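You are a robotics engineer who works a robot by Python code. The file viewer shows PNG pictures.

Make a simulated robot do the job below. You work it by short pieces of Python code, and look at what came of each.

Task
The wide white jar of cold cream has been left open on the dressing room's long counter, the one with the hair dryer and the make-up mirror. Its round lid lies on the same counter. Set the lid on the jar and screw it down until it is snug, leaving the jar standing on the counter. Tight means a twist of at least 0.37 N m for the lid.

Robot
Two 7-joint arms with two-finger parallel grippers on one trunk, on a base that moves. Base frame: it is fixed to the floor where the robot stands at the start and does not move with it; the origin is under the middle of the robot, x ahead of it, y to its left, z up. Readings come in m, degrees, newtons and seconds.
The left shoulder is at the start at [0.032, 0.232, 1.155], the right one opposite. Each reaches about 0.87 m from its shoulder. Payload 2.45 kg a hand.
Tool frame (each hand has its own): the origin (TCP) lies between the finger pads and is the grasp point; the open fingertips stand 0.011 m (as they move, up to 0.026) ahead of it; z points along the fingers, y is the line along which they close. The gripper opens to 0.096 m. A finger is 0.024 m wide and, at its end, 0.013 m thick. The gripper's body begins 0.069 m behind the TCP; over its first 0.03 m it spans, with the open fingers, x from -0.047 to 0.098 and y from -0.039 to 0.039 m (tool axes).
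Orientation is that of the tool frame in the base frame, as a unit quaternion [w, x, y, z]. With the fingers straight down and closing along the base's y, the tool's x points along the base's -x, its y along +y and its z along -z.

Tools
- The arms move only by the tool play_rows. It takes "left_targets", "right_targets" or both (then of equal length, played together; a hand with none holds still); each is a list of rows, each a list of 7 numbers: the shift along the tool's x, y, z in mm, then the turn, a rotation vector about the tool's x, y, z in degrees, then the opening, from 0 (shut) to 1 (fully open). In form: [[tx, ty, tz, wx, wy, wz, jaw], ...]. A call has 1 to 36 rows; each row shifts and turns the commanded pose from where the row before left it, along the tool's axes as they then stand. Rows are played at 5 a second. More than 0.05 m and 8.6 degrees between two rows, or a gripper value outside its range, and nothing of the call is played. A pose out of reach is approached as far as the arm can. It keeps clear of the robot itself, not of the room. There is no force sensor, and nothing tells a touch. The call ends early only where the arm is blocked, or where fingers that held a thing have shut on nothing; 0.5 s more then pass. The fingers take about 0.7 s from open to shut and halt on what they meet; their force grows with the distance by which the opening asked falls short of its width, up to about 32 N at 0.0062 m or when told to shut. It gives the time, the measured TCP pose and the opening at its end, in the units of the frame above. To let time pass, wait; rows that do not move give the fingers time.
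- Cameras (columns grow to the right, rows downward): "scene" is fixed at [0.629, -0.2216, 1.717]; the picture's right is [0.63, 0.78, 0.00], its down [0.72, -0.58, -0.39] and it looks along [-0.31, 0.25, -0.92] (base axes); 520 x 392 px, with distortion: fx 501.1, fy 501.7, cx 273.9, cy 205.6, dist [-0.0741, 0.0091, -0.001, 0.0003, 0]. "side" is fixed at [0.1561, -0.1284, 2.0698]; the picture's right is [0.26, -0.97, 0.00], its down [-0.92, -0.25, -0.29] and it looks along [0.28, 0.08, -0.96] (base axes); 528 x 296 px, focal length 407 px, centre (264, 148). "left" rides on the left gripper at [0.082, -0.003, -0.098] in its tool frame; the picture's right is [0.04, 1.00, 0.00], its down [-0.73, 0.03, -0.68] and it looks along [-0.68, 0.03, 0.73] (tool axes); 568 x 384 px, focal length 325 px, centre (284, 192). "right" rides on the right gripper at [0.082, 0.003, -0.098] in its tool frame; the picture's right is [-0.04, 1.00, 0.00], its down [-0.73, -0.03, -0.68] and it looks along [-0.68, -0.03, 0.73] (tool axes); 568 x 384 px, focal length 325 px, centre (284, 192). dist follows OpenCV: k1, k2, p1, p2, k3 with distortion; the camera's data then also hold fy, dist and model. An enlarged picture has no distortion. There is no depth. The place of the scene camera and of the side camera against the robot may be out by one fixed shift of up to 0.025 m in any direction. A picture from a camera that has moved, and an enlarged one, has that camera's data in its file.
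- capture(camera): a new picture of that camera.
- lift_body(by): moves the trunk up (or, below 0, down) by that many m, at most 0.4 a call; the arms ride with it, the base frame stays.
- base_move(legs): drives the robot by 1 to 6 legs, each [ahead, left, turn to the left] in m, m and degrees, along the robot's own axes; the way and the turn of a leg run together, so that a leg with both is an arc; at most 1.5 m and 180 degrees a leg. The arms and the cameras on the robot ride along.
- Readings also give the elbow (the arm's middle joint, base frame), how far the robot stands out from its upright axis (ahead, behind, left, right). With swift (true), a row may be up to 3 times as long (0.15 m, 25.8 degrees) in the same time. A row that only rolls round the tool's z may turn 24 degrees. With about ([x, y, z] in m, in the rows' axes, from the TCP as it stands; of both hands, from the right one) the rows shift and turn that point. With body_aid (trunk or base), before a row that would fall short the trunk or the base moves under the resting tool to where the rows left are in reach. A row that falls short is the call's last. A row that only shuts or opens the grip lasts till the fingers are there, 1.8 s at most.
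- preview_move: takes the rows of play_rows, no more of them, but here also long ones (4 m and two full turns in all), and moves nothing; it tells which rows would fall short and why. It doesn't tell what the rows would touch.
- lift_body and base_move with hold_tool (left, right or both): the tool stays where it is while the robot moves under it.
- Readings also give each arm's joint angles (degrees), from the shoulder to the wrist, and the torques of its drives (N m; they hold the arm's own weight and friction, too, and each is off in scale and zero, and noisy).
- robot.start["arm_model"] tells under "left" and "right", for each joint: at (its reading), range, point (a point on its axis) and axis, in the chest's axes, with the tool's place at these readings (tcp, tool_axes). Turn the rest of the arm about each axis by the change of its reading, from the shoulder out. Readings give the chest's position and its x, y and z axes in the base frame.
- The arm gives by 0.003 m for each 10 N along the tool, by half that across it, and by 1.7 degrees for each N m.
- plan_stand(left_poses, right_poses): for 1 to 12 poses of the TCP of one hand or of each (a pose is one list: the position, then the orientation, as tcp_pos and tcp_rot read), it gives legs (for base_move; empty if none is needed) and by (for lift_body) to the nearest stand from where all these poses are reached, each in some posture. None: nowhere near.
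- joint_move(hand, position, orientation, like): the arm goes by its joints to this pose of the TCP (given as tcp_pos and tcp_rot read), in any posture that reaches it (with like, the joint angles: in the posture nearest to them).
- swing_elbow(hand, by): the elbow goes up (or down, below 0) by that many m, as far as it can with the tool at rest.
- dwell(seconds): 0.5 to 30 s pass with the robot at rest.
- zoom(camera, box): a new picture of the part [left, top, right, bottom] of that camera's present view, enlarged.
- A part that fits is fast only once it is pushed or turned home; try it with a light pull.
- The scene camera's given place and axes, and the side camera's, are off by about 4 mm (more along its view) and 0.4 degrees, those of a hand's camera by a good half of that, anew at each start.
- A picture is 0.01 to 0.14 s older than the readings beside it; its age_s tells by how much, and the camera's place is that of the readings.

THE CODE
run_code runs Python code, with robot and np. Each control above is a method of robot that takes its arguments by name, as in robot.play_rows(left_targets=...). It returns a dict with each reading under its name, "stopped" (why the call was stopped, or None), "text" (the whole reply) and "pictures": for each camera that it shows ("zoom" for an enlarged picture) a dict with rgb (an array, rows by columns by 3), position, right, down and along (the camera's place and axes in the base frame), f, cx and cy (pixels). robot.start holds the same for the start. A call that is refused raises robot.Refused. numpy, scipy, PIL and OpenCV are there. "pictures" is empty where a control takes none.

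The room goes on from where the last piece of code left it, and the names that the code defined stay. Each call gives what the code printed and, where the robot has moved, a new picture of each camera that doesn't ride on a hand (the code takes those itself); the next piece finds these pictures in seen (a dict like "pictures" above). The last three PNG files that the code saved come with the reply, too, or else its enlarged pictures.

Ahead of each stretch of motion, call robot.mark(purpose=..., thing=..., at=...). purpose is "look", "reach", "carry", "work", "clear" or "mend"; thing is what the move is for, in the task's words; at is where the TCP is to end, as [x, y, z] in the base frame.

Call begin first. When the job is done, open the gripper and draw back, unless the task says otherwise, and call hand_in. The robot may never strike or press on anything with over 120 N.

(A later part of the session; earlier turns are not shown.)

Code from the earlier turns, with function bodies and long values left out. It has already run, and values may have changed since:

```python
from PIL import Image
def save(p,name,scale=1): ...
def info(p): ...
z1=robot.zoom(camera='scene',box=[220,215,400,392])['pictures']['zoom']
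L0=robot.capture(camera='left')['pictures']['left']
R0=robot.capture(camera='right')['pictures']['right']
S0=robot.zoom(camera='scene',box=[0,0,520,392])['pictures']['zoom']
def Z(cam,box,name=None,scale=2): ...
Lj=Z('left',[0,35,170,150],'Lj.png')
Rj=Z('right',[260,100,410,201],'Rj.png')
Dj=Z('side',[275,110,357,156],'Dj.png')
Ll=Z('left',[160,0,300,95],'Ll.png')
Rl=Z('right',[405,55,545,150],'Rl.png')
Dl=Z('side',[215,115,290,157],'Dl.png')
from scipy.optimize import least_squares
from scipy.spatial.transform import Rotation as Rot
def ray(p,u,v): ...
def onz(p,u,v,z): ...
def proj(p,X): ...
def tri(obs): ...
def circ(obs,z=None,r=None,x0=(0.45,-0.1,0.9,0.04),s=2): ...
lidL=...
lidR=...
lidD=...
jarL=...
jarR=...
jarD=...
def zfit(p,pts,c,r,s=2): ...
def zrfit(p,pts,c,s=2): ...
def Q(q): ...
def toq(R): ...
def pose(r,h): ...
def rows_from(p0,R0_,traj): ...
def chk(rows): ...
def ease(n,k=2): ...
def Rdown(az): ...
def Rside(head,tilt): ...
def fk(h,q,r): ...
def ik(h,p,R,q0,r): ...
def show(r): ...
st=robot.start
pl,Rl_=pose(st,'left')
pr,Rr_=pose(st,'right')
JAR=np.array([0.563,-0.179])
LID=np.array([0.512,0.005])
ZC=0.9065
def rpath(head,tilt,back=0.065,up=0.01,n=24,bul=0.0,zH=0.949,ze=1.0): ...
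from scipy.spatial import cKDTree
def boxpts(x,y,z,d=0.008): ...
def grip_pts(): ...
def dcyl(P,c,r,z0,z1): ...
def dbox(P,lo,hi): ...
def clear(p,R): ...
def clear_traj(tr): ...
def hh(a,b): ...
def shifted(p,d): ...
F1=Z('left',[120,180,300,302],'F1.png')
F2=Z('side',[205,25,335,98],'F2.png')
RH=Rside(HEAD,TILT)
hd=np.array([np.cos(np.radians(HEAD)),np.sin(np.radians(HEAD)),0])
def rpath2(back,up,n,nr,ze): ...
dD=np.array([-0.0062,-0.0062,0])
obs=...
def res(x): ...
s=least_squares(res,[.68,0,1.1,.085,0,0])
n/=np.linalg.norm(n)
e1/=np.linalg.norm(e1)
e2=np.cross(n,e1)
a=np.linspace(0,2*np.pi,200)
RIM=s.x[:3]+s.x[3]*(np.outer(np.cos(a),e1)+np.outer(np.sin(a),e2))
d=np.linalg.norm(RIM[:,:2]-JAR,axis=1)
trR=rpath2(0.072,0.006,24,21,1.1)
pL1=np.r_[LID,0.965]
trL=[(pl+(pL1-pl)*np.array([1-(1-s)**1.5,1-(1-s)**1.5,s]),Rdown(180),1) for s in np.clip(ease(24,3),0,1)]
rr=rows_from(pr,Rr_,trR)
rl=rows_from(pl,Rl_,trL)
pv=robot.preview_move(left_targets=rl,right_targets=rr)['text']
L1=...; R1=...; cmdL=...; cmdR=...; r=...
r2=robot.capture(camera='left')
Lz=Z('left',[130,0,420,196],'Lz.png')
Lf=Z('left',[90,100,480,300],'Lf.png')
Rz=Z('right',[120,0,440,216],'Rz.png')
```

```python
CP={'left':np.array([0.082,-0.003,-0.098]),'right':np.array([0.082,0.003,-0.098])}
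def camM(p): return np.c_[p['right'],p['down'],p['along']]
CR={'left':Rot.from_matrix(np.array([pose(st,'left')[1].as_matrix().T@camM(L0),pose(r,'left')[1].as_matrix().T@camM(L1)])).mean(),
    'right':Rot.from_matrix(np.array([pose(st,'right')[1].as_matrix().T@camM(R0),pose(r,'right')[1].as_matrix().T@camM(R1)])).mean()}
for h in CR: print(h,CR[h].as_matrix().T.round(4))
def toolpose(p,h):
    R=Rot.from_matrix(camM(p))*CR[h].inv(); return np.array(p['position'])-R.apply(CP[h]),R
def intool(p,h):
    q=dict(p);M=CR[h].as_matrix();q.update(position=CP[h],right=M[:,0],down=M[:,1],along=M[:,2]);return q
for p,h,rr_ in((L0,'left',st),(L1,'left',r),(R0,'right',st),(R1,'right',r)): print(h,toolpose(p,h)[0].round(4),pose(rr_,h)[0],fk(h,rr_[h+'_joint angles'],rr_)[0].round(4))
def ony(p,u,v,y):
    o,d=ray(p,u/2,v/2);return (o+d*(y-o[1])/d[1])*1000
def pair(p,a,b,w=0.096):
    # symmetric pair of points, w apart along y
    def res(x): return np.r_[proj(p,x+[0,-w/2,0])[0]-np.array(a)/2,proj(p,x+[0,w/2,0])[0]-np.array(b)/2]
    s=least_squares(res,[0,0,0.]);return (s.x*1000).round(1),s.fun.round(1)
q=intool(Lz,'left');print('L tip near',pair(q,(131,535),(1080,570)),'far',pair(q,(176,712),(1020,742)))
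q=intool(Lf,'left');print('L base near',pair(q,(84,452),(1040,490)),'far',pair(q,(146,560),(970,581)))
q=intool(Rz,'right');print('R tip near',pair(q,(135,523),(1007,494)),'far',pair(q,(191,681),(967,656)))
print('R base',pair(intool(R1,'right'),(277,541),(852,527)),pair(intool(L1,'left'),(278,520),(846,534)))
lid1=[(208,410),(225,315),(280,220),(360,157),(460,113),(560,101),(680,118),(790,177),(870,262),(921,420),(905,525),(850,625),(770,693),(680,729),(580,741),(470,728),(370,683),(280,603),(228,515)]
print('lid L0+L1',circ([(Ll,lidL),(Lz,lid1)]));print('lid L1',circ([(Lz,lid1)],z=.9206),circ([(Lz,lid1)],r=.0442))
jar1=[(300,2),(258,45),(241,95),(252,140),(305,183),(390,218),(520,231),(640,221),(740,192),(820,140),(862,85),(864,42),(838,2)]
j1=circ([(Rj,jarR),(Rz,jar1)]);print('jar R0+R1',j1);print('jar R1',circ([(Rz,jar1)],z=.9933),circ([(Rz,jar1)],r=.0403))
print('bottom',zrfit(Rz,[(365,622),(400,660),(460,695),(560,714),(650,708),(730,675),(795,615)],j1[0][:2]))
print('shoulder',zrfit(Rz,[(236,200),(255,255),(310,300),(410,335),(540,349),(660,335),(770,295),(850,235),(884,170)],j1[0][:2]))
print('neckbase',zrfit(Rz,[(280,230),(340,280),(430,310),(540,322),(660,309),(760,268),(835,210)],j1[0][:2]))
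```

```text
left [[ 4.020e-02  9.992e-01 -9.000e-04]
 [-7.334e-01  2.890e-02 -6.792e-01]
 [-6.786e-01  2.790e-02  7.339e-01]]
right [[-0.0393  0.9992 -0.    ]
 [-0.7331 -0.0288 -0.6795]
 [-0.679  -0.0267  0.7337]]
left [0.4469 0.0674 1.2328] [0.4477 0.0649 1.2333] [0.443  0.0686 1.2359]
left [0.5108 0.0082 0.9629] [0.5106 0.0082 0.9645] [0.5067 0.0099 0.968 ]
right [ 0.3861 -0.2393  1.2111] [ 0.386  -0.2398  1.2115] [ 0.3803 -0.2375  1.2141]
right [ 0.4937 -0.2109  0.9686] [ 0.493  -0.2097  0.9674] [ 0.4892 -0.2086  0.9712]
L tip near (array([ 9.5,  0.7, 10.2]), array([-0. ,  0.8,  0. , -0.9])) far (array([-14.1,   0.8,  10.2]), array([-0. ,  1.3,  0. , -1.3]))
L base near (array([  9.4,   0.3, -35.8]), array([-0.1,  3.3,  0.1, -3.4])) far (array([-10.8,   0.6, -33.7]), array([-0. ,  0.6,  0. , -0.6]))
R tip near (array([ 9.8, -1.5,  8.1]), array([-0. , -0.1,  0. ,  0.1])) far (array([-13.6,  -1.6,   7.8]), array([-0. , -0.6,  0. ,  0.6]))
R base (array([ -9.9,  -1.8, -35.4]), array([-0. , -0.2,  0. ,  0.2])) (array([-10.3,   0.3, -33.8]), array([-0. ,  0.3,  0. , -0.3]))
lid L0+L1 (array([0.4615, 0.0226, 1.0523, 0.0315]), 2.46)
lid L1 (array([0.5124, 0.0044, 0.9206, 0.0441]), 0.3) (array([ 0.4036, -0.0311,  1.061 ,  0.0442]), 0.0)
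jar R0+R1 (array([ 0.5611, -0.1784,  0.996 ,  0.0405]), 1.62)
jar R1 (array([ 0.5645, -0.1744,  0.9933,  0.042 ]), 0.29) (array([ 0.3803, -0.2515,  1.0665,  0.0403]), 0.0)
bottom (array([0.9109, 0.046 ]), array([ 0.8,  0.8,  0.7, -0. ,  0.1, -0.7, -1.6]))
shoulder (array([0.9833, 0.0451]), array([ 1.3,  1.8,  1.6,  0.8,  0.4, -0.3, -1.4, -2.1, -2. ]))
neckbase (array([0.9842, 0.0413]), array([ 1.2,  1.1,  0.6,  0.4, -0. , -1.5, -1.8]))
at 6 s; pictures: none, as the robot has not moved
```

```python
def adj(p,h,e):
    # e: 6 numbers (mm, deg) in camera axes
    M=camM(p);q=dict(p);M2=M@Rot.from_rotvec(np.radians(e[3:])).as_matrix()
    q.update(position=np.array(p['position'])+M@(np.array(e[:3])/1000),right=M2[:,0],down=M2[:,1],along=M2[:,2]);return q
TH=np.linspace(0,2*np.pi,361)
def cres(p,pts,c,rad,R=None):
    U=np.c_[np.cos(TH),np.sin(TH),0*TH]*rad
    if R is not None: U=R.apply(U)
    P=proj(p,np.array(c)+U);pts=np.array(pts)/2
    i=np.argmin(((pts[:,None]-(P[None,:-1]+P[None,1:])/2)**2).sum(2),1);t=P[i+1]-P[i];t/=np.linalg.norm(t,axis=1)[:,None];d=pts-P[i]
    return t[:,0]*d[:,1]-t[:,1]*d[:,0]
CIRC=[('left',Ll,'lt',lidL),('right',Rl,'lt',lidR),('side',Dl,'lt',lidD),('left',Lz,'lt',lid1),
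('left',Ll,'lb',[(550,60),(650,80),(750,137),(450,80)]),('right',Rl,'lb',[(650,66),(530,90),(400,163),(300,275),(258,400)]),('left',Lz,'lb',[(560,62),(450,80),(350,135),(680,83),(780,140)]),
('right',R1,'lb',[(10,341),(80,326),(140,295),(180,257),(191,228)]),
('left',Lj,'jt',jarL),('right',Rj,'jt',jarR),('side',Dj,'jt',jarD),('right',Rz,'jt',jar1),
('left',Lj,'jb',[(500,77),(570,70),(660,90),(760,150),(830,220),(870,310),(878,380)]),('right',Rj,'jb',[(302,245),(345,150),(420,85),(500,55),(570,48),(660,67),(740,135)]),('right',Rz,'jb',[(365,622),(400,660),(460,695),(560,714),(650,708),(730,675),(795,615)]),
('left',Lj,'js',[(205,295),(270,238),(350,228),(450,242),(560,292),(650,368),(710,450),(738,545),(730,610)]),('right',Rj,'js',[(314,510),(335,425),(400,345),(500,295),(610,280),(720,295),(800,355),(843,450)]),('right',Rz,'js',[(236,200),(255,255),(310,300),(410,335),(540,349),(660,335),(770,295),(850,235),(884,170)])]
PTS={'GO':[('left',Lj,221,661),('right',Rj,46,660),('side',Dj,995,165),('right',R1,940,155)],
'O':[('left',L0,449,211),('right',R0,917,303),('side',Dl,620,30),('left',Lf,480,493),('right',R1,164,85)],
'led':[('left',L0,402,208),('side',Dl,778,64),('left',Lf,322,467),('right',R1,249,118)],
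'knot':[('left',L0,628,211),('right',Rl,1010,707)]}
PADS=[('left',Lz,0,(131,535),(1080,570)),('left',Lz,1,(176,712),(1020,742)),('right',Rz,0,(135,523),(1007,494)),('right',Rz,1,(191,681),(967,656)),('left',Lf,2,(146,560),(970,581)),('right',R1,2,(277,541),(852,527))]
P0=dict(left=np.zeros(6),right=np.zeros(6),side=np.zeros(6),lid=np.array([512,5,920.6,44.2]),jar=np.array([563,-179,993.3,40.3]),misc=np.array([906.5,981,44.5,44.5,907]),pad=np.array([11.7,11,48,-9,-33]),GO=np.array([629,-276,942.]),O=np.array([576,-5,940.]),led=np.array([576,-35,930.]),knot=np.array([589,117.]))
def pack(P): return np.concatenate([np.asarray(P[k],float) for k in P0])
def unpack(x):
    o={};i=0
    for k in P0: o[k]=x[i:i+len(P0[k])];i+=len(P0[k])
    return o
def BA(x,verbose=False):
    P=unpack(x);l=P['lid']/1000;j=P['jar']/1000;m=P['misc']/1000;out=[]
    C=dict(lt=(l[:3],l[3]),lb=([l[0],l[1],m[0]],l[3]),jt=(j[:3],j[3]),jb=([j[0],j[1],m[4]],m[3]),js=([j[0],j[1],m[1]],m[2]))
    for h,p,k,pts in CIRC:
        e=cres(adj(p,h,P[h]),pts,*C[k]);out.append(e/(2.5 if k in('jb','js') else 1.2))
        if verbose: print(h,k,round(p['f']),e.round(1))
    for k,o in PTS.items():
        X=P[k]/1000 if k!='knot' else np.r_[P[k]/1000,m[0]]
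        for h,p,u,v in o:
            e=proj(adj(p,h,P[h]),X)[0]-[u/2,v/2];out.append(e/1.0)
            if verbose: print(k,h,e.round(1))
    d=P['pad']/1000
    for h,p,k,a,b in PADS:
        X=np.array([[d[0],0,d[1]],[-d[0],0,d[1]],[d[3],0,d[4]]][k]);q=adj(intool(p,h),h,P[h])
        e=np.r_[proj(q,X-[0,d[2],0])[0]-np.array(a)/2,proj(q,X+[0,d[2],0])[0]-np.array(b)/2];out.append(e/np.array([1,1.5,1,1.5]))
        if verbose: print('pad',h,k,e.round(1))
    out+=[P['left']/[2,2,2,.25,.25,.25],P['right']/[2,2,2,.25,.25,.25],P['side']/[12,12,12,.4,.4,.4],[(P['pad'][2]-48)/.3,(P['pad'][1]-10.5)/1,(P['misc'][4]-P['misc'][0]-1)/1]]
    return np.concatenate(out)
s=least_squares(BA,pack(P0));PB=unpack(s.x);BA(s.x,True)
sd=unpack(np.sqrt(np.diag(np.linalg.inv(s.jac.T@s.jac))))
for k in PB: print(k,PB[k].round(2),sd[k].round(2))
```

```text
left lt 1314 [ 0.   1.   0.5 -0.1  0.3 -0.   1.1  0.   0.1  1.3  1.1  1.1  0.6  0.1
  1.4  0.7]
right lt 1314 [-0.6  1.6  0.5 -1.2 -1.2 -0.5  1.1 -0.7 -0.   0.2  0.5  0.9 -0.1 -1.
  0.3 -1.4]
side lt 2863 [ 0.1  0.3 -0.5 -0.1  0.  -0.6 -0.   0.1  0.7  0.2 -1.  -0.6]
left lt 637 [-0.3  0.1  1.  -0.6  0.3  0.1  0.9 -0.6 -1.5 -2.  -1.5  0.7  1.7  0.7
 -0.4 -0.2 -1.3 -2.1 -1.3]
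left lb 1314 [0.9 0.  0.9 0.7]
right lb 1314 [ 0.3  0.1  0.4  0.2 -0.2]
left lb 637 [ 0.6  0.5 -0.6 -0.2 -1.8]
right lb 325 [-0.2 -0.6 -0.6 -0.2 -0.4]
left jt 1086 [ 0.1  0.6  0.   0.2  1.3  1.1  0.2 -0.2  0.8  0.2  0.3  1.9  0.8 -1.2]
right jt 1231 [-0.2  0.2 -0.5 -1.1 -0.7 -0.6 -1.9 -1.1 -0.9 -0.6  0.5 -0.2 -0.8 -0.6]
side jt 2617 [-0.2  0.   0.7 -0.4  0.6  0.7  0.5  0.1 -0.4 -0.1  1.   0.8]
right jt 577 [ 0.4 -0.6 -0.6  1.4  0.2  1.4  0.3  0.5  0.1 -2.5 -1.   0.7  0.9]
left jb 1086 [ 1.2  0.2  0.  -0.9  0.4 -1.4 -0.2]
right jb 1231 [-0.1 -1.6 -1.2 -1.1 -0.3  1.1  0.7]
right jb 577 [ 0.6 -0.2 -0.6 -1.5  0.5  1.   2.4]
left js 1086 [ 1.   2.4  0.2  0.9  1.  -0.5 -0.8 -1.2  0.5]
right js 1231 [-0.8 -0.4  0.9 -0.3 -1.6  1.1 -1.7 -1.8]
right js 577 [-0.7  1.6  1.3  0.   0.4  0.1 -1.1 -1.5  0.5]
GO left [-0.1 -0.9]
GO right [-0.4  1. ]
GO side [ 0.2 -0.3]
GO right [-1.1  0.2]
O left [ 0.2 -0.3]
O right [ 0.8 -0.2]
O side [0.4 0. ]
O left [0.1 0.5]
O right [-0.1  0.8]
led left [0. 0.]
led side [-0.   0.4]
led left [0.1 0.9]
led right [0. 1.]
knot left [-0.8 -0.1]
knot right [0.2 0.1]
pad left 0 [ 0.  -0.1  0.1 -0.1]
pad left 1 [-0.3  0.1 -0.4 -0.8]
pad right 0 [-0.6 -0.8 -0.2  0.6]
pad right 1 [-0.  -1.6 -0.7  0.7]
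pad left 2 [ 0.1 -1.2 -0.1 -0.5]
pad right 2 [-0.1  0.5  0.1  1.9]
left [-0.19 -0.74 -3.58 -0.24 -0.15 -0.23] [0.15 0.21 0.62 0.03 0.05 0.07]
right [ 1.73 -1.64 -1.68 -0.1  -0.05 -0.17] [0.17 0.32 0.66 0.06 0.04 0.07]
side [ 4.68  5.16  2.87 -0.17  0.03  0.02] [4.53 4.74 1.81 0.23 0.22 0.12]
lid [509.56   3.41 924.06  43.9 ] [0.38 0.13 0.49 0.07]
jar [ 558.85 -179.05  998.61   40.02] [0.37 0.17 0.44 0.08]
misc [910.58 986.34  44.12  43.61 912.31] [0.52 0.57 0.23 0.39 0.87]
pad [ 11.84   7.95  48.1   -8.18 -35.91] [0.15 0.3  0.22 0.35 0.4 ]
GO [ 624.47 -274.49  949.31] [0.68 0.39 0.74]
O [571.75  -6.06 945.42] [0.57 0.3  0.7 ]
led [576.24 -39.06 936.38] [0.57 0.3  0.71]
knot [585.44 113.47] [0.63 0.51]
at 6 s; pictures: none, as the robot has not moved
```

```python
def lin(c,d,S,j,lead=1.0):
    d=np.array(d);return [(c[0]+d*np.array([min(1,s*lead),min(1,s*lead),s]),c[1],j) for s in S]
S=ease(7)
trL=lin(cmdL,[-0.001,-0.0047,-0.0385],S,1,lead=2.2)
lat=np.array([-hd[1],hd[0],0])
trR=[(cmdR[0]+hd*0.069*s+lat*0.0011*min(1,3*s)+np.array([0,0,-0.0168*s]),cmdR[1],1) for s in S]
robot.mark(purpose='reach',thing='the round lid (left hand) and the jar of cold cream (right hand)',at=[0.51,0.0035,0.9245])
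r=robot.play_rows(left_targets=rows_from(*cmdL,trL),right_targets=rows_from(*cmdR,trR));show(r)
cmdL=trL[-1][:2];cmdR=trR[-1][:2]
L2=robot.capture(camera='left')['pictures']['left']; save(L2,'L2.png',2)
R2=robot.capture(camera='right')['pictures']['right']; save(R2,'R2.png',2)
S2=Z('scene',[150,200,405,392],'S2.png')
print(toolpose(L2,'left')[0],toolpose(R2,'right')[0])
```

```text
t 7.9 stopped None
left [0.5091 0.0023 0.928 ] x [-1.    -0.     0.002] z [-0.002  0.002 -1.   ] az -180.0 open 0.0961 
   q [97.8, 14.7, -99.0, 85.8, -85.3, 82.4, -109.5] tau [21.17, 3.58, 7.06, 0.08, 0.1, -0.11, 0.05] elbow [0.3742, 0.2897, 1.1759]
right [ 0.5553 -0.1793  0.9494] x [0.158 0.074 0.985] z [ 0.891  0.419 -0.175] az 25.17 open 0.0963 
   q [13.0, 32.8, -17.0, 121.8, -155.1, 36.9, 12.3] tau [10.46, 5.96, 5.63, 5.72, -0.33, -1.05, 0.05] elbow [0.1106, -0.4096, 0.871]
chest [0.017, -0.0013, 1.1547]
[0.51015778 0.00405365 0.926586  ] [ 0.55617352 -0.17769366  0.95018415]
at 8 s; pictures: scene, side, L2.png, R2.png, S2.png
```

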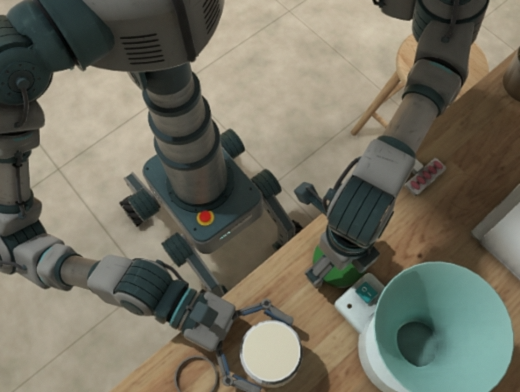

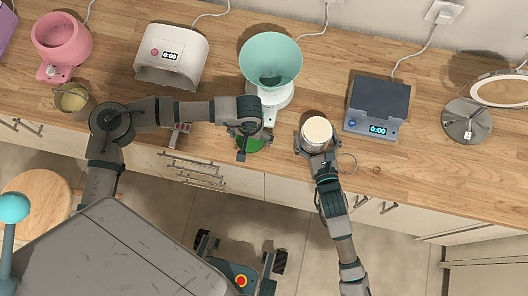

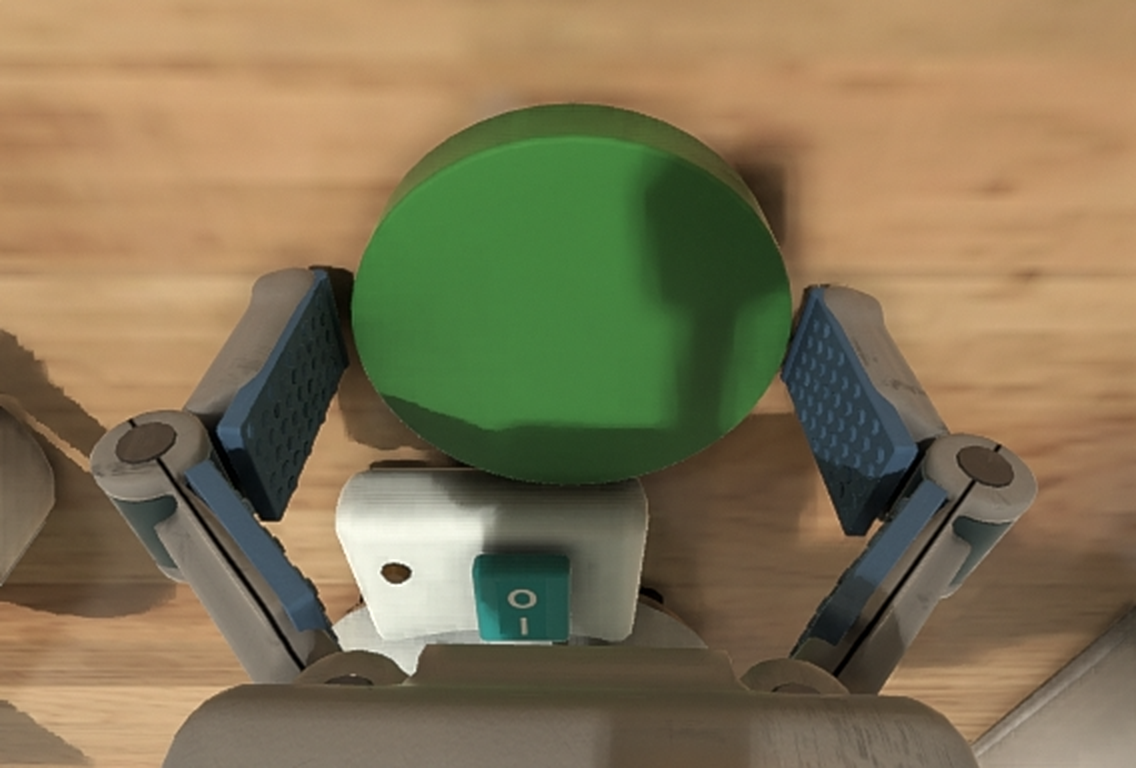

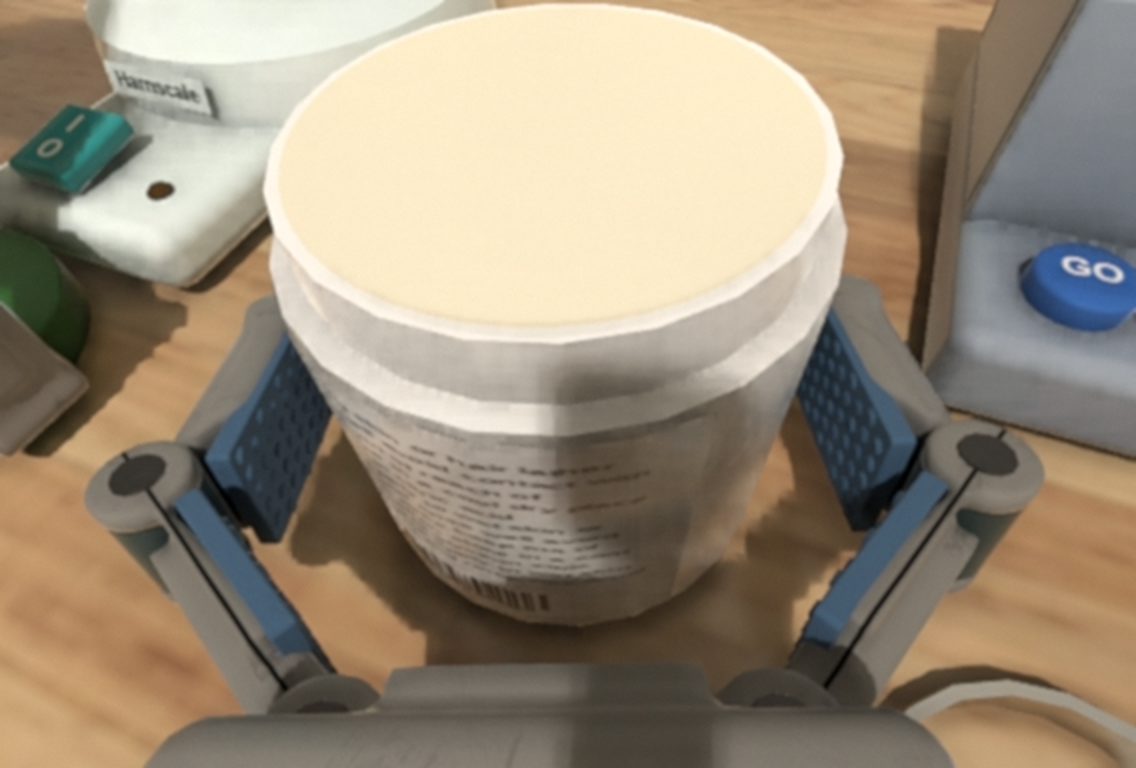

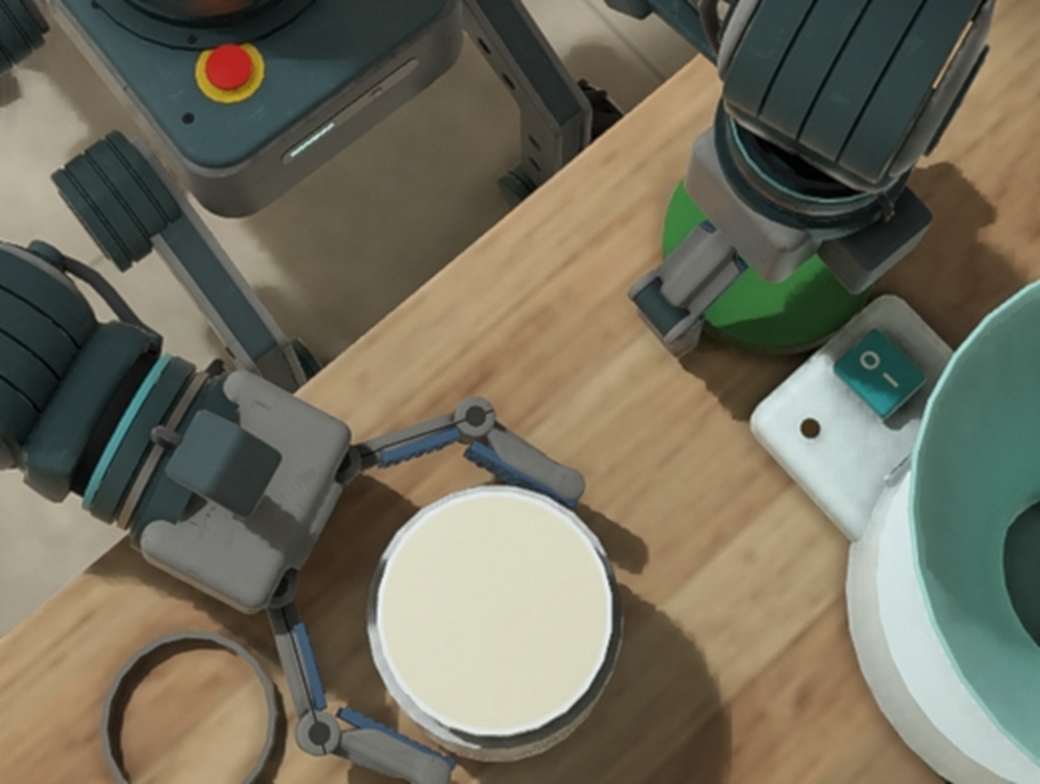

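```python
def tcam(p,h): return adj(intool(p,h),h,PB[h])
def fit_in_tool(p,h,pts,rad,Rt,x0):
    q=tcam(p,h);s=least_squares(lambda x:cres(q,pts,x/1000,rad,Rt.inv()),x0);return s.x.round(1),round(float(np.std(s.fun)),2)
lid2=[(351,308),(362,255),(400,200),(470,155),(570,135),(670,152),(745,205),(782,262),(792,315),(775,380),(725,437),(650,475),(575,485),(490,473),(415,432),(368,375)]
print('lid',fit_in_tool(L2,'left',lid2,.0439,toolpose(L2,'left')[1],[0,0,0]))
jar2=[(264,188),(276,135),(320,83),(400,35),(500,8),(590,2),(700,22),(790,70),(832,118),(844,160),(838,205),(812,250),(765,290),(700,320),(630,337),(550,343),(465,340),(385,317),(320,283),(278,238)]
Rt=toolpose(R2,'right')[1];c,e=fit_in_tool(R2,'right',jar2,.0401,Rt,[48,0,0]);print('jar',c,e,'world offset',Rt.apply(c).round(1),'axis at x=0:',c[2]+c[0]*np.tan(np.radians(10)))
```

```text
lid (array([-0.3,  0.5,  1.6]), 0.61)
jar [47.8  1.  -5.8] 1.28 world offset [ 2.8  0.1 48.1] axis at x=0: 2.6284296778646263
at 8 s; pictures: none, as the robot has not moved
```

```python
def apply_rows(c,rows):
    p,R=c
    for w in rows: p=p+R.apply(np.array(w[:3])/1000);R=R*Rot.from_rotvec(np.radians(w[3:6]))
    return p,R
JL,JR=0.84,0.82
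rl=[[-0.3,0.5,0.6,0,0,0,0.95],[0,0,0,0,0,0,JL]];rr=[[0,0.8,0,0,0,0,0.95],[0,0,0,0,0,0,JR]]
r=robot.play_rows(left_targets=rl,right_targets=rr);show(r)
cmdL=apply_rows(cmdL,rl);cmdR=apply_rows(cmdR,rr)
L3=robot.capture(camera='left')['pictures']['left']; save(L3,'L3.png',2)
R3=robot.capture(camera='right')['pictures']['right']; save(R3,'R3.png',2)
S3=Z('scene',[180,280,330,392],'S3.png')
print(toolpose(L3,'left')[0],toolpose(R3,'right')[0])
```

```text
t 9.1 stopped None
left [0.5093 0.0039 0.9277] x [-1.    -0.     0.002] z [-0.002  0.002 -1.   ] az -180.0 open 0.0875 
   q [97.7, 14.8, -99.0, 85.8, -85.3, 82.4, -109.6] tau [20.5, 3.1, 6.45, -0.08, -0.04, -0.36, 0.13] elbow [0.3682, 0.2923, 1.1741]
right [ 0.5548 -0.1803  0.9497] x [0.161 0.073 0.984] z [ 0.892  0.415 -0.177] az 24.4 open 0.0867 
   q [13.0, 33.1, -16.9, 121.8, -154.8, 36.8, 12.3] tau [11.53, 6.55, 5.86, 6.16, -0.19, -1.17, 0.1] elbow [0.1099, -0.409, 0.8712]
chest [0.0168, -0.0014, 1.1548]
[0.50944811 0.00392851 0.92646386] [ 0.55434345 -0.1801123   0.95076793]
at 9 s; pictures: scene, side, L3.png, R3.png, S3.png
```

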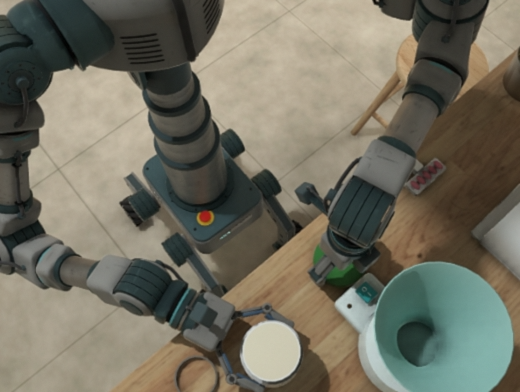

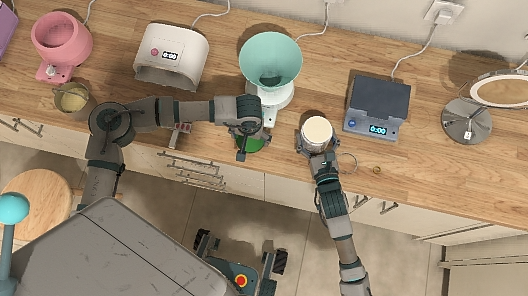

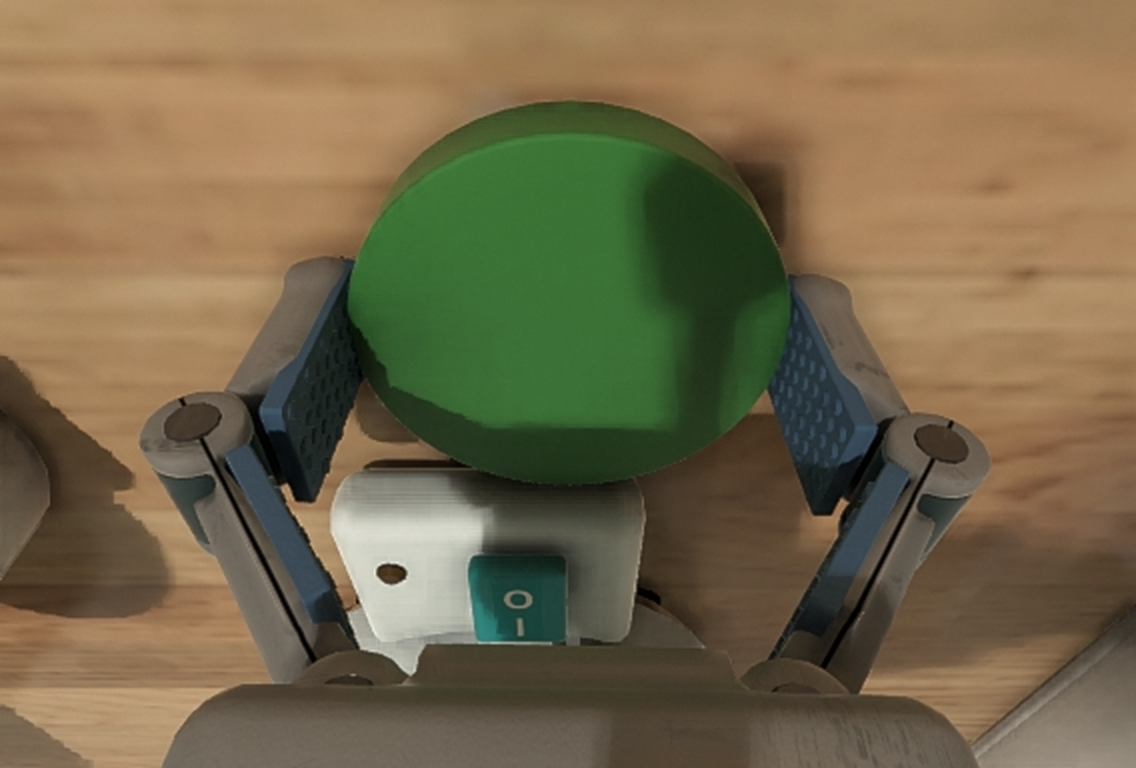

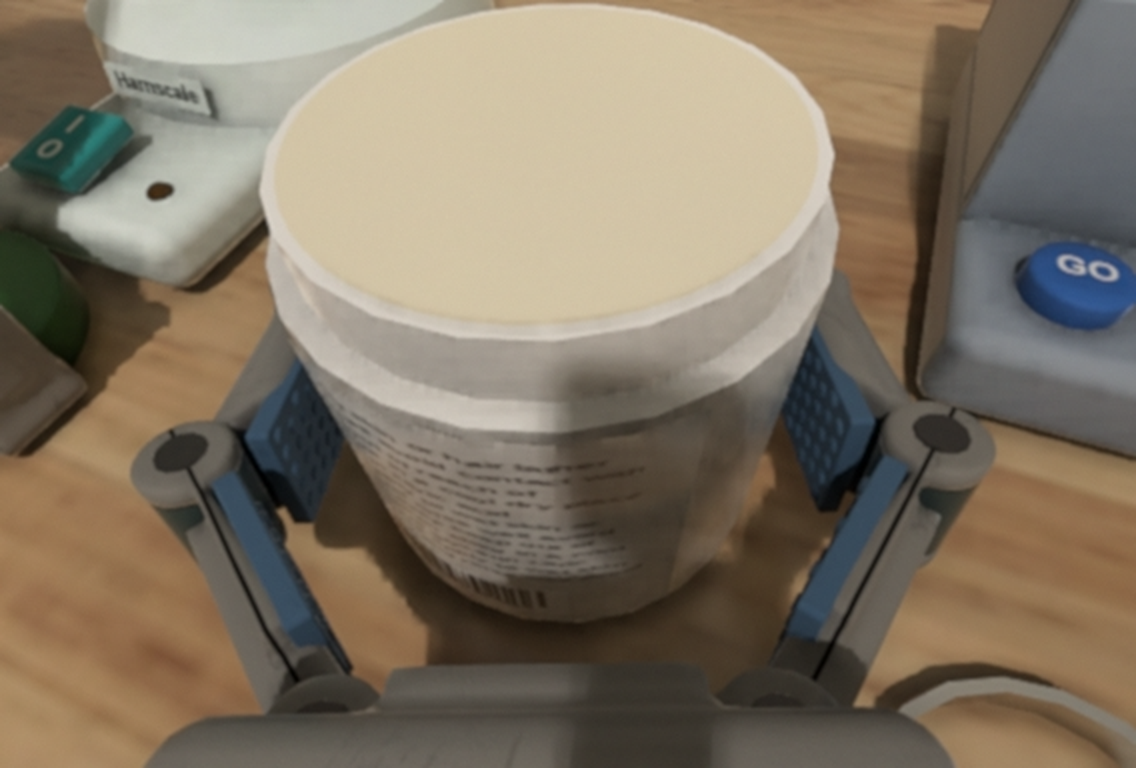

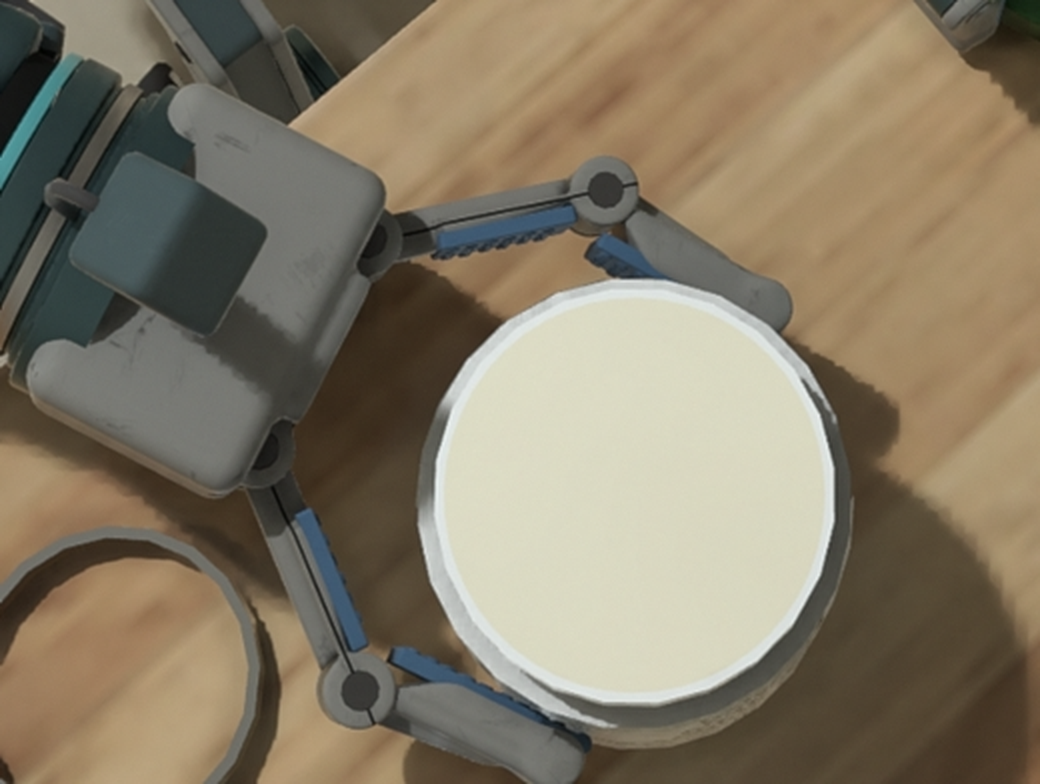

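```python
D3=Z('side',[275,140,365,190],'D3.png'); D4=Z('side',[205,120,295,170],'D4.png'); S4=Z('scene',[270,150,400,248],'S4.png')
```

```text
at 9 s; pictures: D3.png, D4.png, S4.png
```

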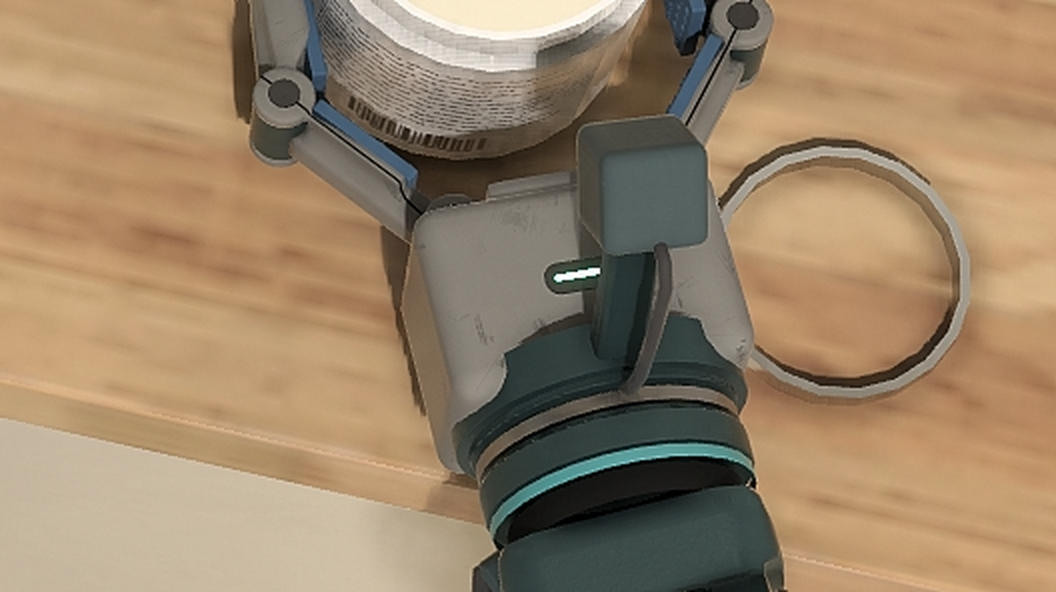

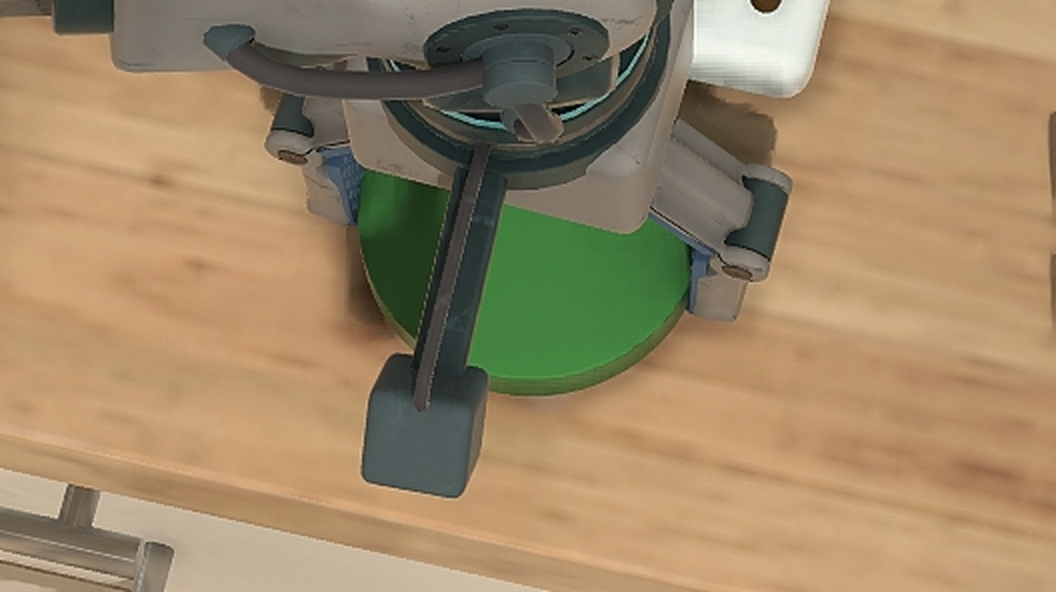

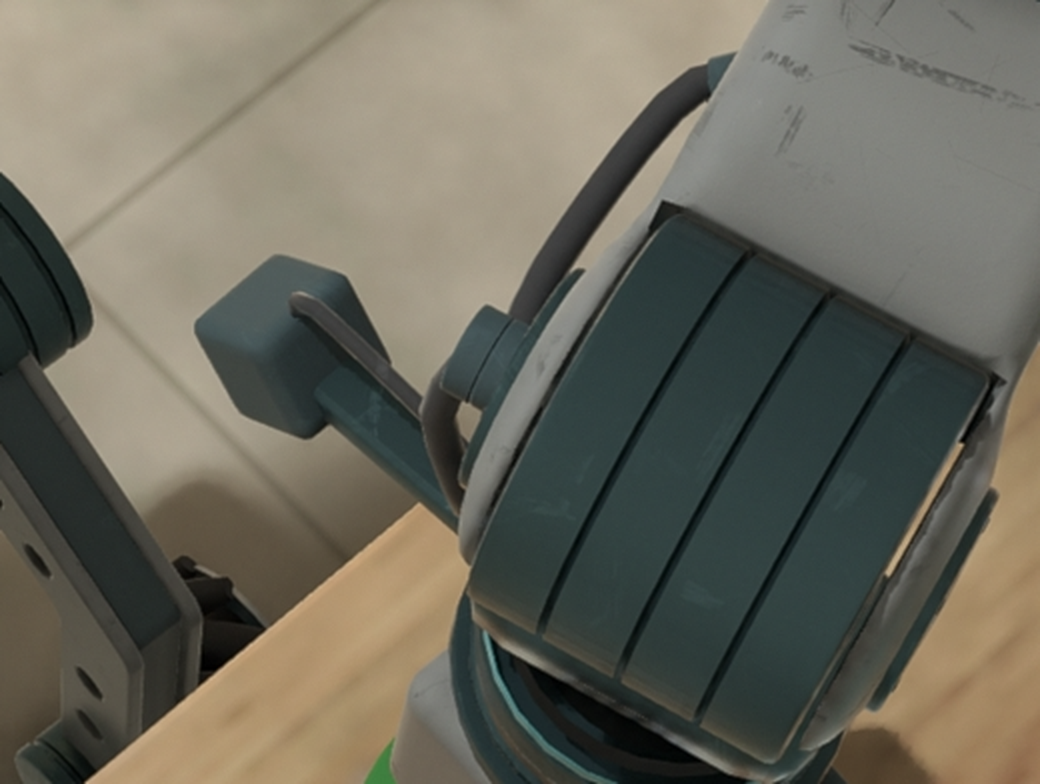

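```python
from PIL import ImageDraw
jar3=[(260,188),(272,135),(316,83),(396,35),(496,9),(585,3),(695,23),(783,70),(824,117),(835,158),(829,203),(803,247),(758,287),(693,317),(622,335),(543,340),(460,337),(380,314),(316,281),(274,236)]
pt,Rt=toolpose(R3,'right');c,e=fit_in_tool(R3,'right',jar3,.0401,Rt,[48,0,0]);print('jar',c,e,pt+Rt.apply(c)/1000)
JT=np.array([0.5583,-0.1785,0.9986])
lid3=[(348,305),(359,252),(397,197),(468,152),(570,132),(670,150),(743,203),(780,260),(791,313),(773,380),(723,437),(650,475),(575,486),(490,474),(413,432),(366,375)]
print('lid',fit_in_tool(L3,'left',lid3,.0439,toolpose(L3,'left')[1],[0,0,0]))
# scene camera
jarS=[(434,495),(460,395),(535,315),(635,288),(740,322),(810,392),(835,490),(810,595),(745,672),(635,705),(530,675),(458,595)]
lidS=[(530,200),(560,120),(650,82),(735,118),(768,200),(735,277),(650,310),(565,278)]
def res(e):
    return np.r_[cres(adj(S3,'s',e),jarS,JT,.0400),cres(adj(z1,'s',e),lidS,PB['lid'][:3]/1000,.0439)/2,proj(adj(S2,'s',e),PB['O']/1000)[0]-[869/2,361/2],proj(adj(S2,'s',e),PB['led']/1000)[0]-[810/2,428/2],proj(adj(S0,'s',e),np.r_[PB['knot'],910.6]/1000)[0]-[833/2,508/2],e/[12,12,12,.4,.4,.4]]
s=least_squares(res,np.zeros(6));PB['scene']=s.x;print(s.x.round(2),s.fun.round(1))
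def overlay(p,h,curves,name,scale=2):
    im=Image.fromarray(p['rgb']);im=im.resize((im.width*scale,im.height*scale),Image.LANCZOS);d=ImageDraw.Draw(im);q=adj(p,h,PB[h])
    for C in curves: d.line([tuple(x) for x in proj(q,C)*scale],fill=(255,0,0),width=1)
    im.save(name)
def cambox(h,w=.012,a=-.0,b=-.022):
    M=CR[h].as_matrix();c=lambda i,j,k:CP[h]+M@[i*w,j*w,k];sq=[(-1,-1),(1,-1),(1,1),(-1,1),(-1,-1)]
    return [np.array([c(i,j,k) for i,j in sq]) for k in(a,b)]+[np.array([c(i,j,a),c(i,j,b)]) for i,j in sq[:4]]
cv=[pt+Rt.apply(C) for C in cambox('right')]
overlay(D3,'side',cv,'o1.png');overlay(S3,'scene',cv,'o2.png')
A=np.vstack(cv);print(A[:,2].max(),np.linalg.norm(A[:,:2]-JT[:2],axis=1).min(),np.vstack(cambox('left')).max(0))
```

```text
jar [47.6  0.1 -5. ] 1.36 [ 0.55742902 -0.17886791  0.99851414]
lid (array([0.3, 0. , 1.1]), 0.8)
[-5.4   3.97 11.78 -0.28 -0.1   0.25] [-0.2 -0.3  0.5  0.3 -1.1  0.7 -0.2 -0.6  0.7  0.1  0.1 -0.4  0.3 -0.3
  0.3  0.8  0.  -0.5 -0.3  0.9  0.2 -0.1  0.2  0.6 -0.9 -0.3 -0.5  0.3
  1.  -0.7 -0.2  0.6]
1.0737436096552657 0.07743001932830955 [ 0.10621247  0.00933688 -0.08983893]
at 9 s; pictures: o1.png, o2.png
```

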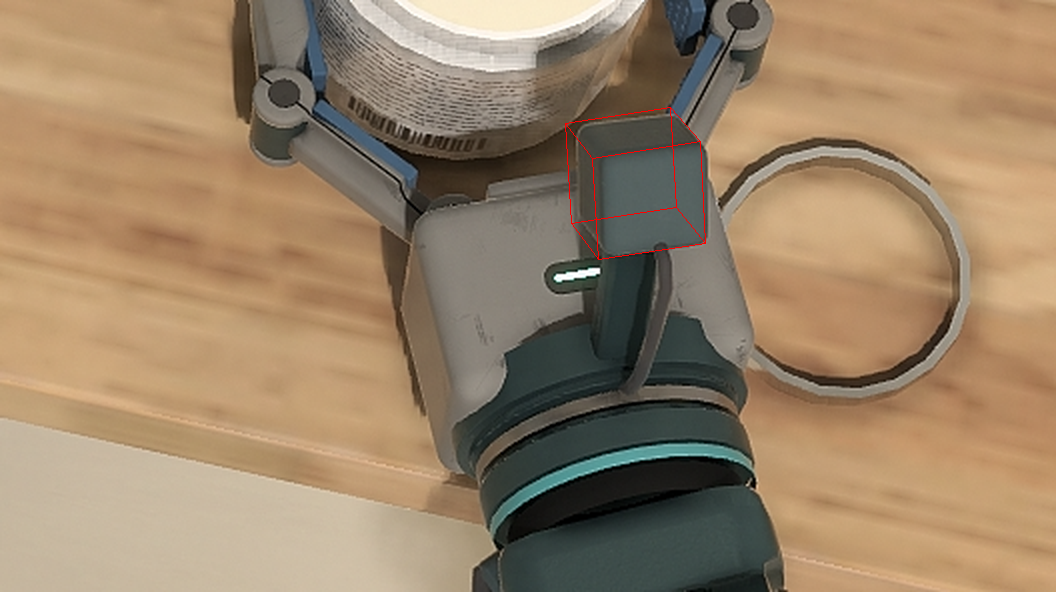

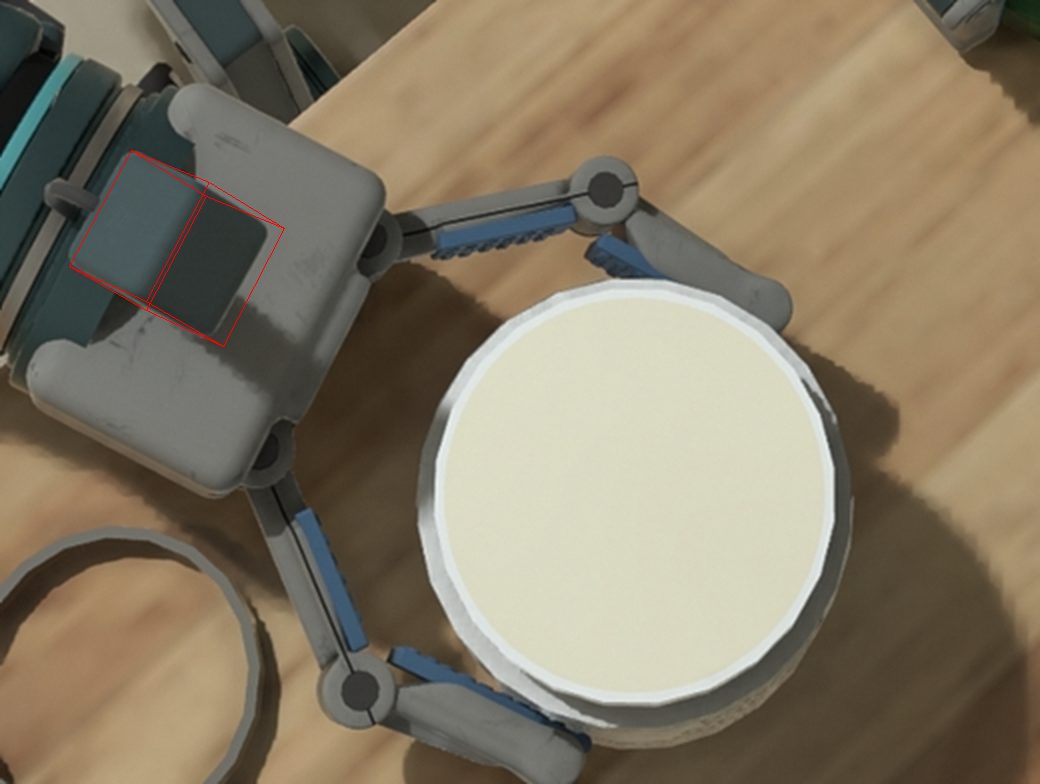

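```python
def grip_pts2(h):
    P=[]
    for s in(1,-1):
        f=np.vstack([boxpts((-.012,.012),(.044,.057),(-.025,.014),.005),boxpts((-.014,.014),(.049,.064),(-.04,-.024),.005),boxpts((-.012,.012),(.03,.054),(-.055,-.04)),boxpts((-.012,.012),(.018,.042),(-.069,-.055))]); P.append(f*[1,s,1])
    P+= [boxpts((-.024,.024),(-.039,.039),(-.115,-.069),.005),boxpts((-.047,-.024),(-.018,.018),(-.112,-.075)),CP[h]+CR[h].apply(boxpts((-.013,.013),(-.013,.013),(-.023,0),.005)),boxpts((.035,.085),(-.008,.008),(-.13,-.11))]
    a=np.linspace(0,2*np.pi,24,endpoint=False)
    for z,r_ in [(-.115,.04),(-.13,.04),(-.15,.04),(-.17,.05),(-.19,.06),(-.21,.06),(-.24,.055)]: P.append(np.c_[r_*np.cos(a),r_*np.sin(a),np.full(24,z)])
    if h=='left':
        for z in(0.002,.017): P.append(np.c_[.044*np.cos(a),.044*np.sin(a),np.full(24,z)])
    return np.vstack(P)
GP=grip_pts2('left');TR=cKDTree(pt+Rt.apply(grip_pts2('right')))
def clear(p,R):
    P=p+R.apply(GP)
    return dict(jar=dcyl(P,JT[:2],.0445,ZC,.999),funnel=dcyl(P,[.682,-.009],.086,ZC,1.103),panel=dbox(P,(.555,-.052,ZC),(.62,.03,.948)),box=dbox(P,(.635,-.41,ZC),(.77,-.245,1.005)),right=TR.query(P)[0].min())
pLtrue=np.array([0.5096,0.0036,0.9267])
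from scipy.interpolate import PchipInterpolator
def carry(wind,n=36):
    k=np.arange(1,n+1)
    dz=PchipInterpolator([0,1,3,8,14,20,29,36],[0,.004,.026,.075,.108,.116,.112,.099])(k)
    sy=PchipInterpolator([0,5,9,14,22,30,34,36],[0,0,.05,.25,.65,.95,1,1])(k)
    sx=PchipInterpolator([0,9,14,22,29,36],[0,0,.3,.9,1,1])(k)
    v=np.ones(n);v[:3]=[0,.3,.7];v[-2:]=[.8,.4];a=np.cumsum(v)/v.sum()*wind
    return [(np.array([.0485*x,-.182*y,z]),Rdown(180+az),JL) for x,y,z,az in zip(sx,sy,dz,a)]
for wind in (270,283):
    tr=carry(wind);trT=[(pLtrue+d,R,j) for d,R,j in tr];trC=[(cmdL[0]+d,R,j) for d,R,j in tr]
    rows=rows_from(*cmdL,trC);print(chk(rows),clear_traj(trT),robot.preview_move(left_targets=rows)['text'])
    q=np.array(r['left_joint angles'])
    for p,R,j in trT:q,e=ik('left',p,R,q,r)
    print(q.round(0),e)
    sub=rows_from(*cmdL,trC[2::3])+[[0,0,20,0,0,0,JL]]+[[0,0,0.2,0,0,20,JL]]*17
    print(robot.preview_move(left_targets=sub)['text'])
print(clear_traj([(np.r_[JT[:2],1.002],Rdown(a),1) for a in range(110,-250,-5)]))
```

```text
(36, 12.2, 8.1) {'jar': (10, 35), 'funnel': (6, 17), 'panel': (1, 0), 'box': (48, 31), 'right': (13, 35)} left hand would fall short: row 28, 29, 31 (row 28: joint 2 at its end (1 is at the shoulder); short by 0.005 m and 5.0 degrees; no clear posture reaches the last pose from here; it does with the base 0.1 m ahead and 0.0 to the left; it does with the tool turned by [0.0, -30.0, 0.0] degrees about the base axes; with body_aid the robot looks for a place from which the rows are in reach)
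[102. -23. -90.  30. -83.  92. 143.] 12.064316624261444
left hand would fall short: row 10, 11, 12, 13, 14, 15, 16, 17, 18, 19, 20, 21, 22, 23, 24, 25, 26, 27, 28, 29, 30 (row 10: joint 2 at its end (1 is at the shoulder); short by 0.014 m and 19.0 degrees; no clear posture reaches the last pose from here; it does with the base 0.1 m ahead and 0.0 to the left; it does with the tool turned by [-6.0, -14.0, 0.0] degrees about the base axes; with body_aid the robot looks for a place from which the rows are in reach)
(36, 12.2, 8.5) {'jar': (10, 35), 'funnel': (6, 16), 'panel': (1, 0), 'box': (52, 30), 'right': (11, 35)} left hand would fall short: row 28, 29, 31 (row 28: joint 2 at its end (1 is at the shoulder); short by 0.005 m and 6.0 degrees; no clear posture reaches the last pose from here; it does with the base 0.1 m ahead and 0.0 to the left; it does with the tool turned by [7.0, -29.0, 0.0] degrees about the base axes; with body_aid the robot looks for a place from which the rows are in reach)
[102. -23. -90.  30. -83.  92. 156.] 12.070888337841536
left hand would fall short: row 10, 11, 12, 13, 14, 15, 16, 17, 18, 19, 20, 21, 22, 23, 24, 25, 26, 27, 28, 29, 30 (row 10: joint 2 at its end (1 is at the shoulder); short by 0.014 m and 20.0 degrees; no clear posture reaches the last pose from here; it does with the base 0.1 m ahead and 0.0 to the left; it does with the tool turned by [-6.0, -29.0, 0.0] degrees about the base axes; with body_aid the robot looks for a place from which the rows are in reach)
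{'jar': (-1, 20), 'funnel': (17, 10), 'panel': (79, 20), 'box': (42, 10), 'right': (10, 1)}
at 9 s; pictures: scene, side
```

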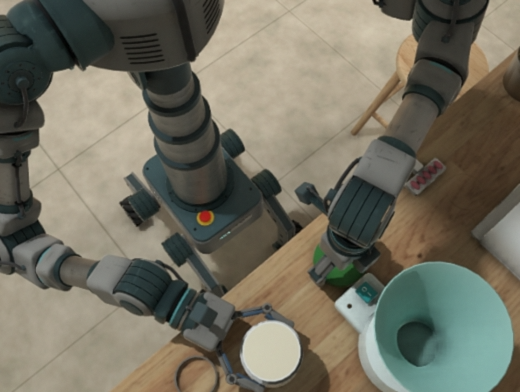

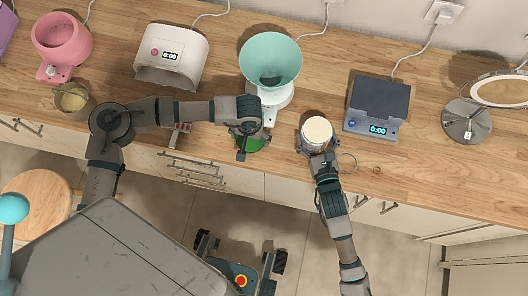

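```python
print(robot.plan_stand(left_poses=[[.558,-.179,1.03]+toq(Rdown(90)),[.558,-.179,1.0]+toq(Rdown(180))],right_poses=[list(pt)+toq(Rt)])['text'])
for d in [(-.03,.03),(-.02,.037),(-.036,.022),(-.033,.03)]:
    d=np.r_[d,0]
    q=np.array(r['left_joint angles']);tgt=np.r_[JT[:2],1.03]+d
    for s in np.linspace(0,1,20): q,e=ik('left',pLtrue+(tgt-pLtrue)*s,Rdown(180+283*s),q,r)
    qr,er=ik('right',pt+d,Rt,np.array(r['right_joint angles']),r)
    print(d,q.round(0),round(e,1),qr.round(0),round(er,1),np.linalg.norm(tgt[:2]-[.682,-.009])-.086)
    S=ease(36);trl=[(cmdL[0]+(tgt-pLtrue)*np.array([s,s,min(1,s*2.5)]),Rdown(180+283*s),JL) for s in S];trr=[(cmdR[0]+d*min(1,2*s),cmdR[1],JR) for s in S]
    print(robot.preview_move(left_targets=rows_from(*cmdL,trl),right_targets=rows_from(*cmdR,trr))['text'])
    a=rows_from(*cmdL,trl[2::3])+[[0,0,24,0,0,0,JL]]+[[0,0,0.2,0,0,20,JL]]*17;b=rows_from(*cmdR,trr[2::3])+[[0,0,0,0,0,0,JR]]*18
    print(robot.preview_move(left_targets=a,right_targets=b)['text'])
```

```text
legs: [[0.075, -0.15, 0.0]]
by: 0.0
[-0.03  0.03  0.  ] [ 112.  -16. -110.   46.  -60.   85.  161.] 0.0 [   9.   29.  -18.  127. -161.   40.   13.] 0.0 0.12156671216743792
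every row is in reach
every row is in reach
[-0.02   0.037  0.   ] [ 111.  -16. -110.   44.  -60.   86.  159.] 0.0 [  11.   27.  -19.  125. -162.   41.   13.] 0.0 0.10946339810818806
every row is in reach
left hand would fall short: row 30 (row 30: joint 7 at its end (1 is at the shoulder); short by 0.002 m and 4.0 degrees; another posture of the arm reaches the last pose; with body_aid the robot looks for a place from which the rows are in reach)
[-0.036  0.022  0.   ] [ 112.  -17. -110.   46.  -60.   85.  162.] 0.0 [   8.   30.  -17.  128. -160.   40.   13.] 0.0 0.13139443415138305
every row is in reach
every row is in reach
[-0.033  0.03   0.   ] [ 112.  -16. -110.   48.  -60.   85.  162.] 0.0 [   9.   29.  -18.  127. -161.   40.   13.] 0.0 0.12379785508913102
every row is in reach
every row is in reach
at 9 s; pictures: scene, side
```

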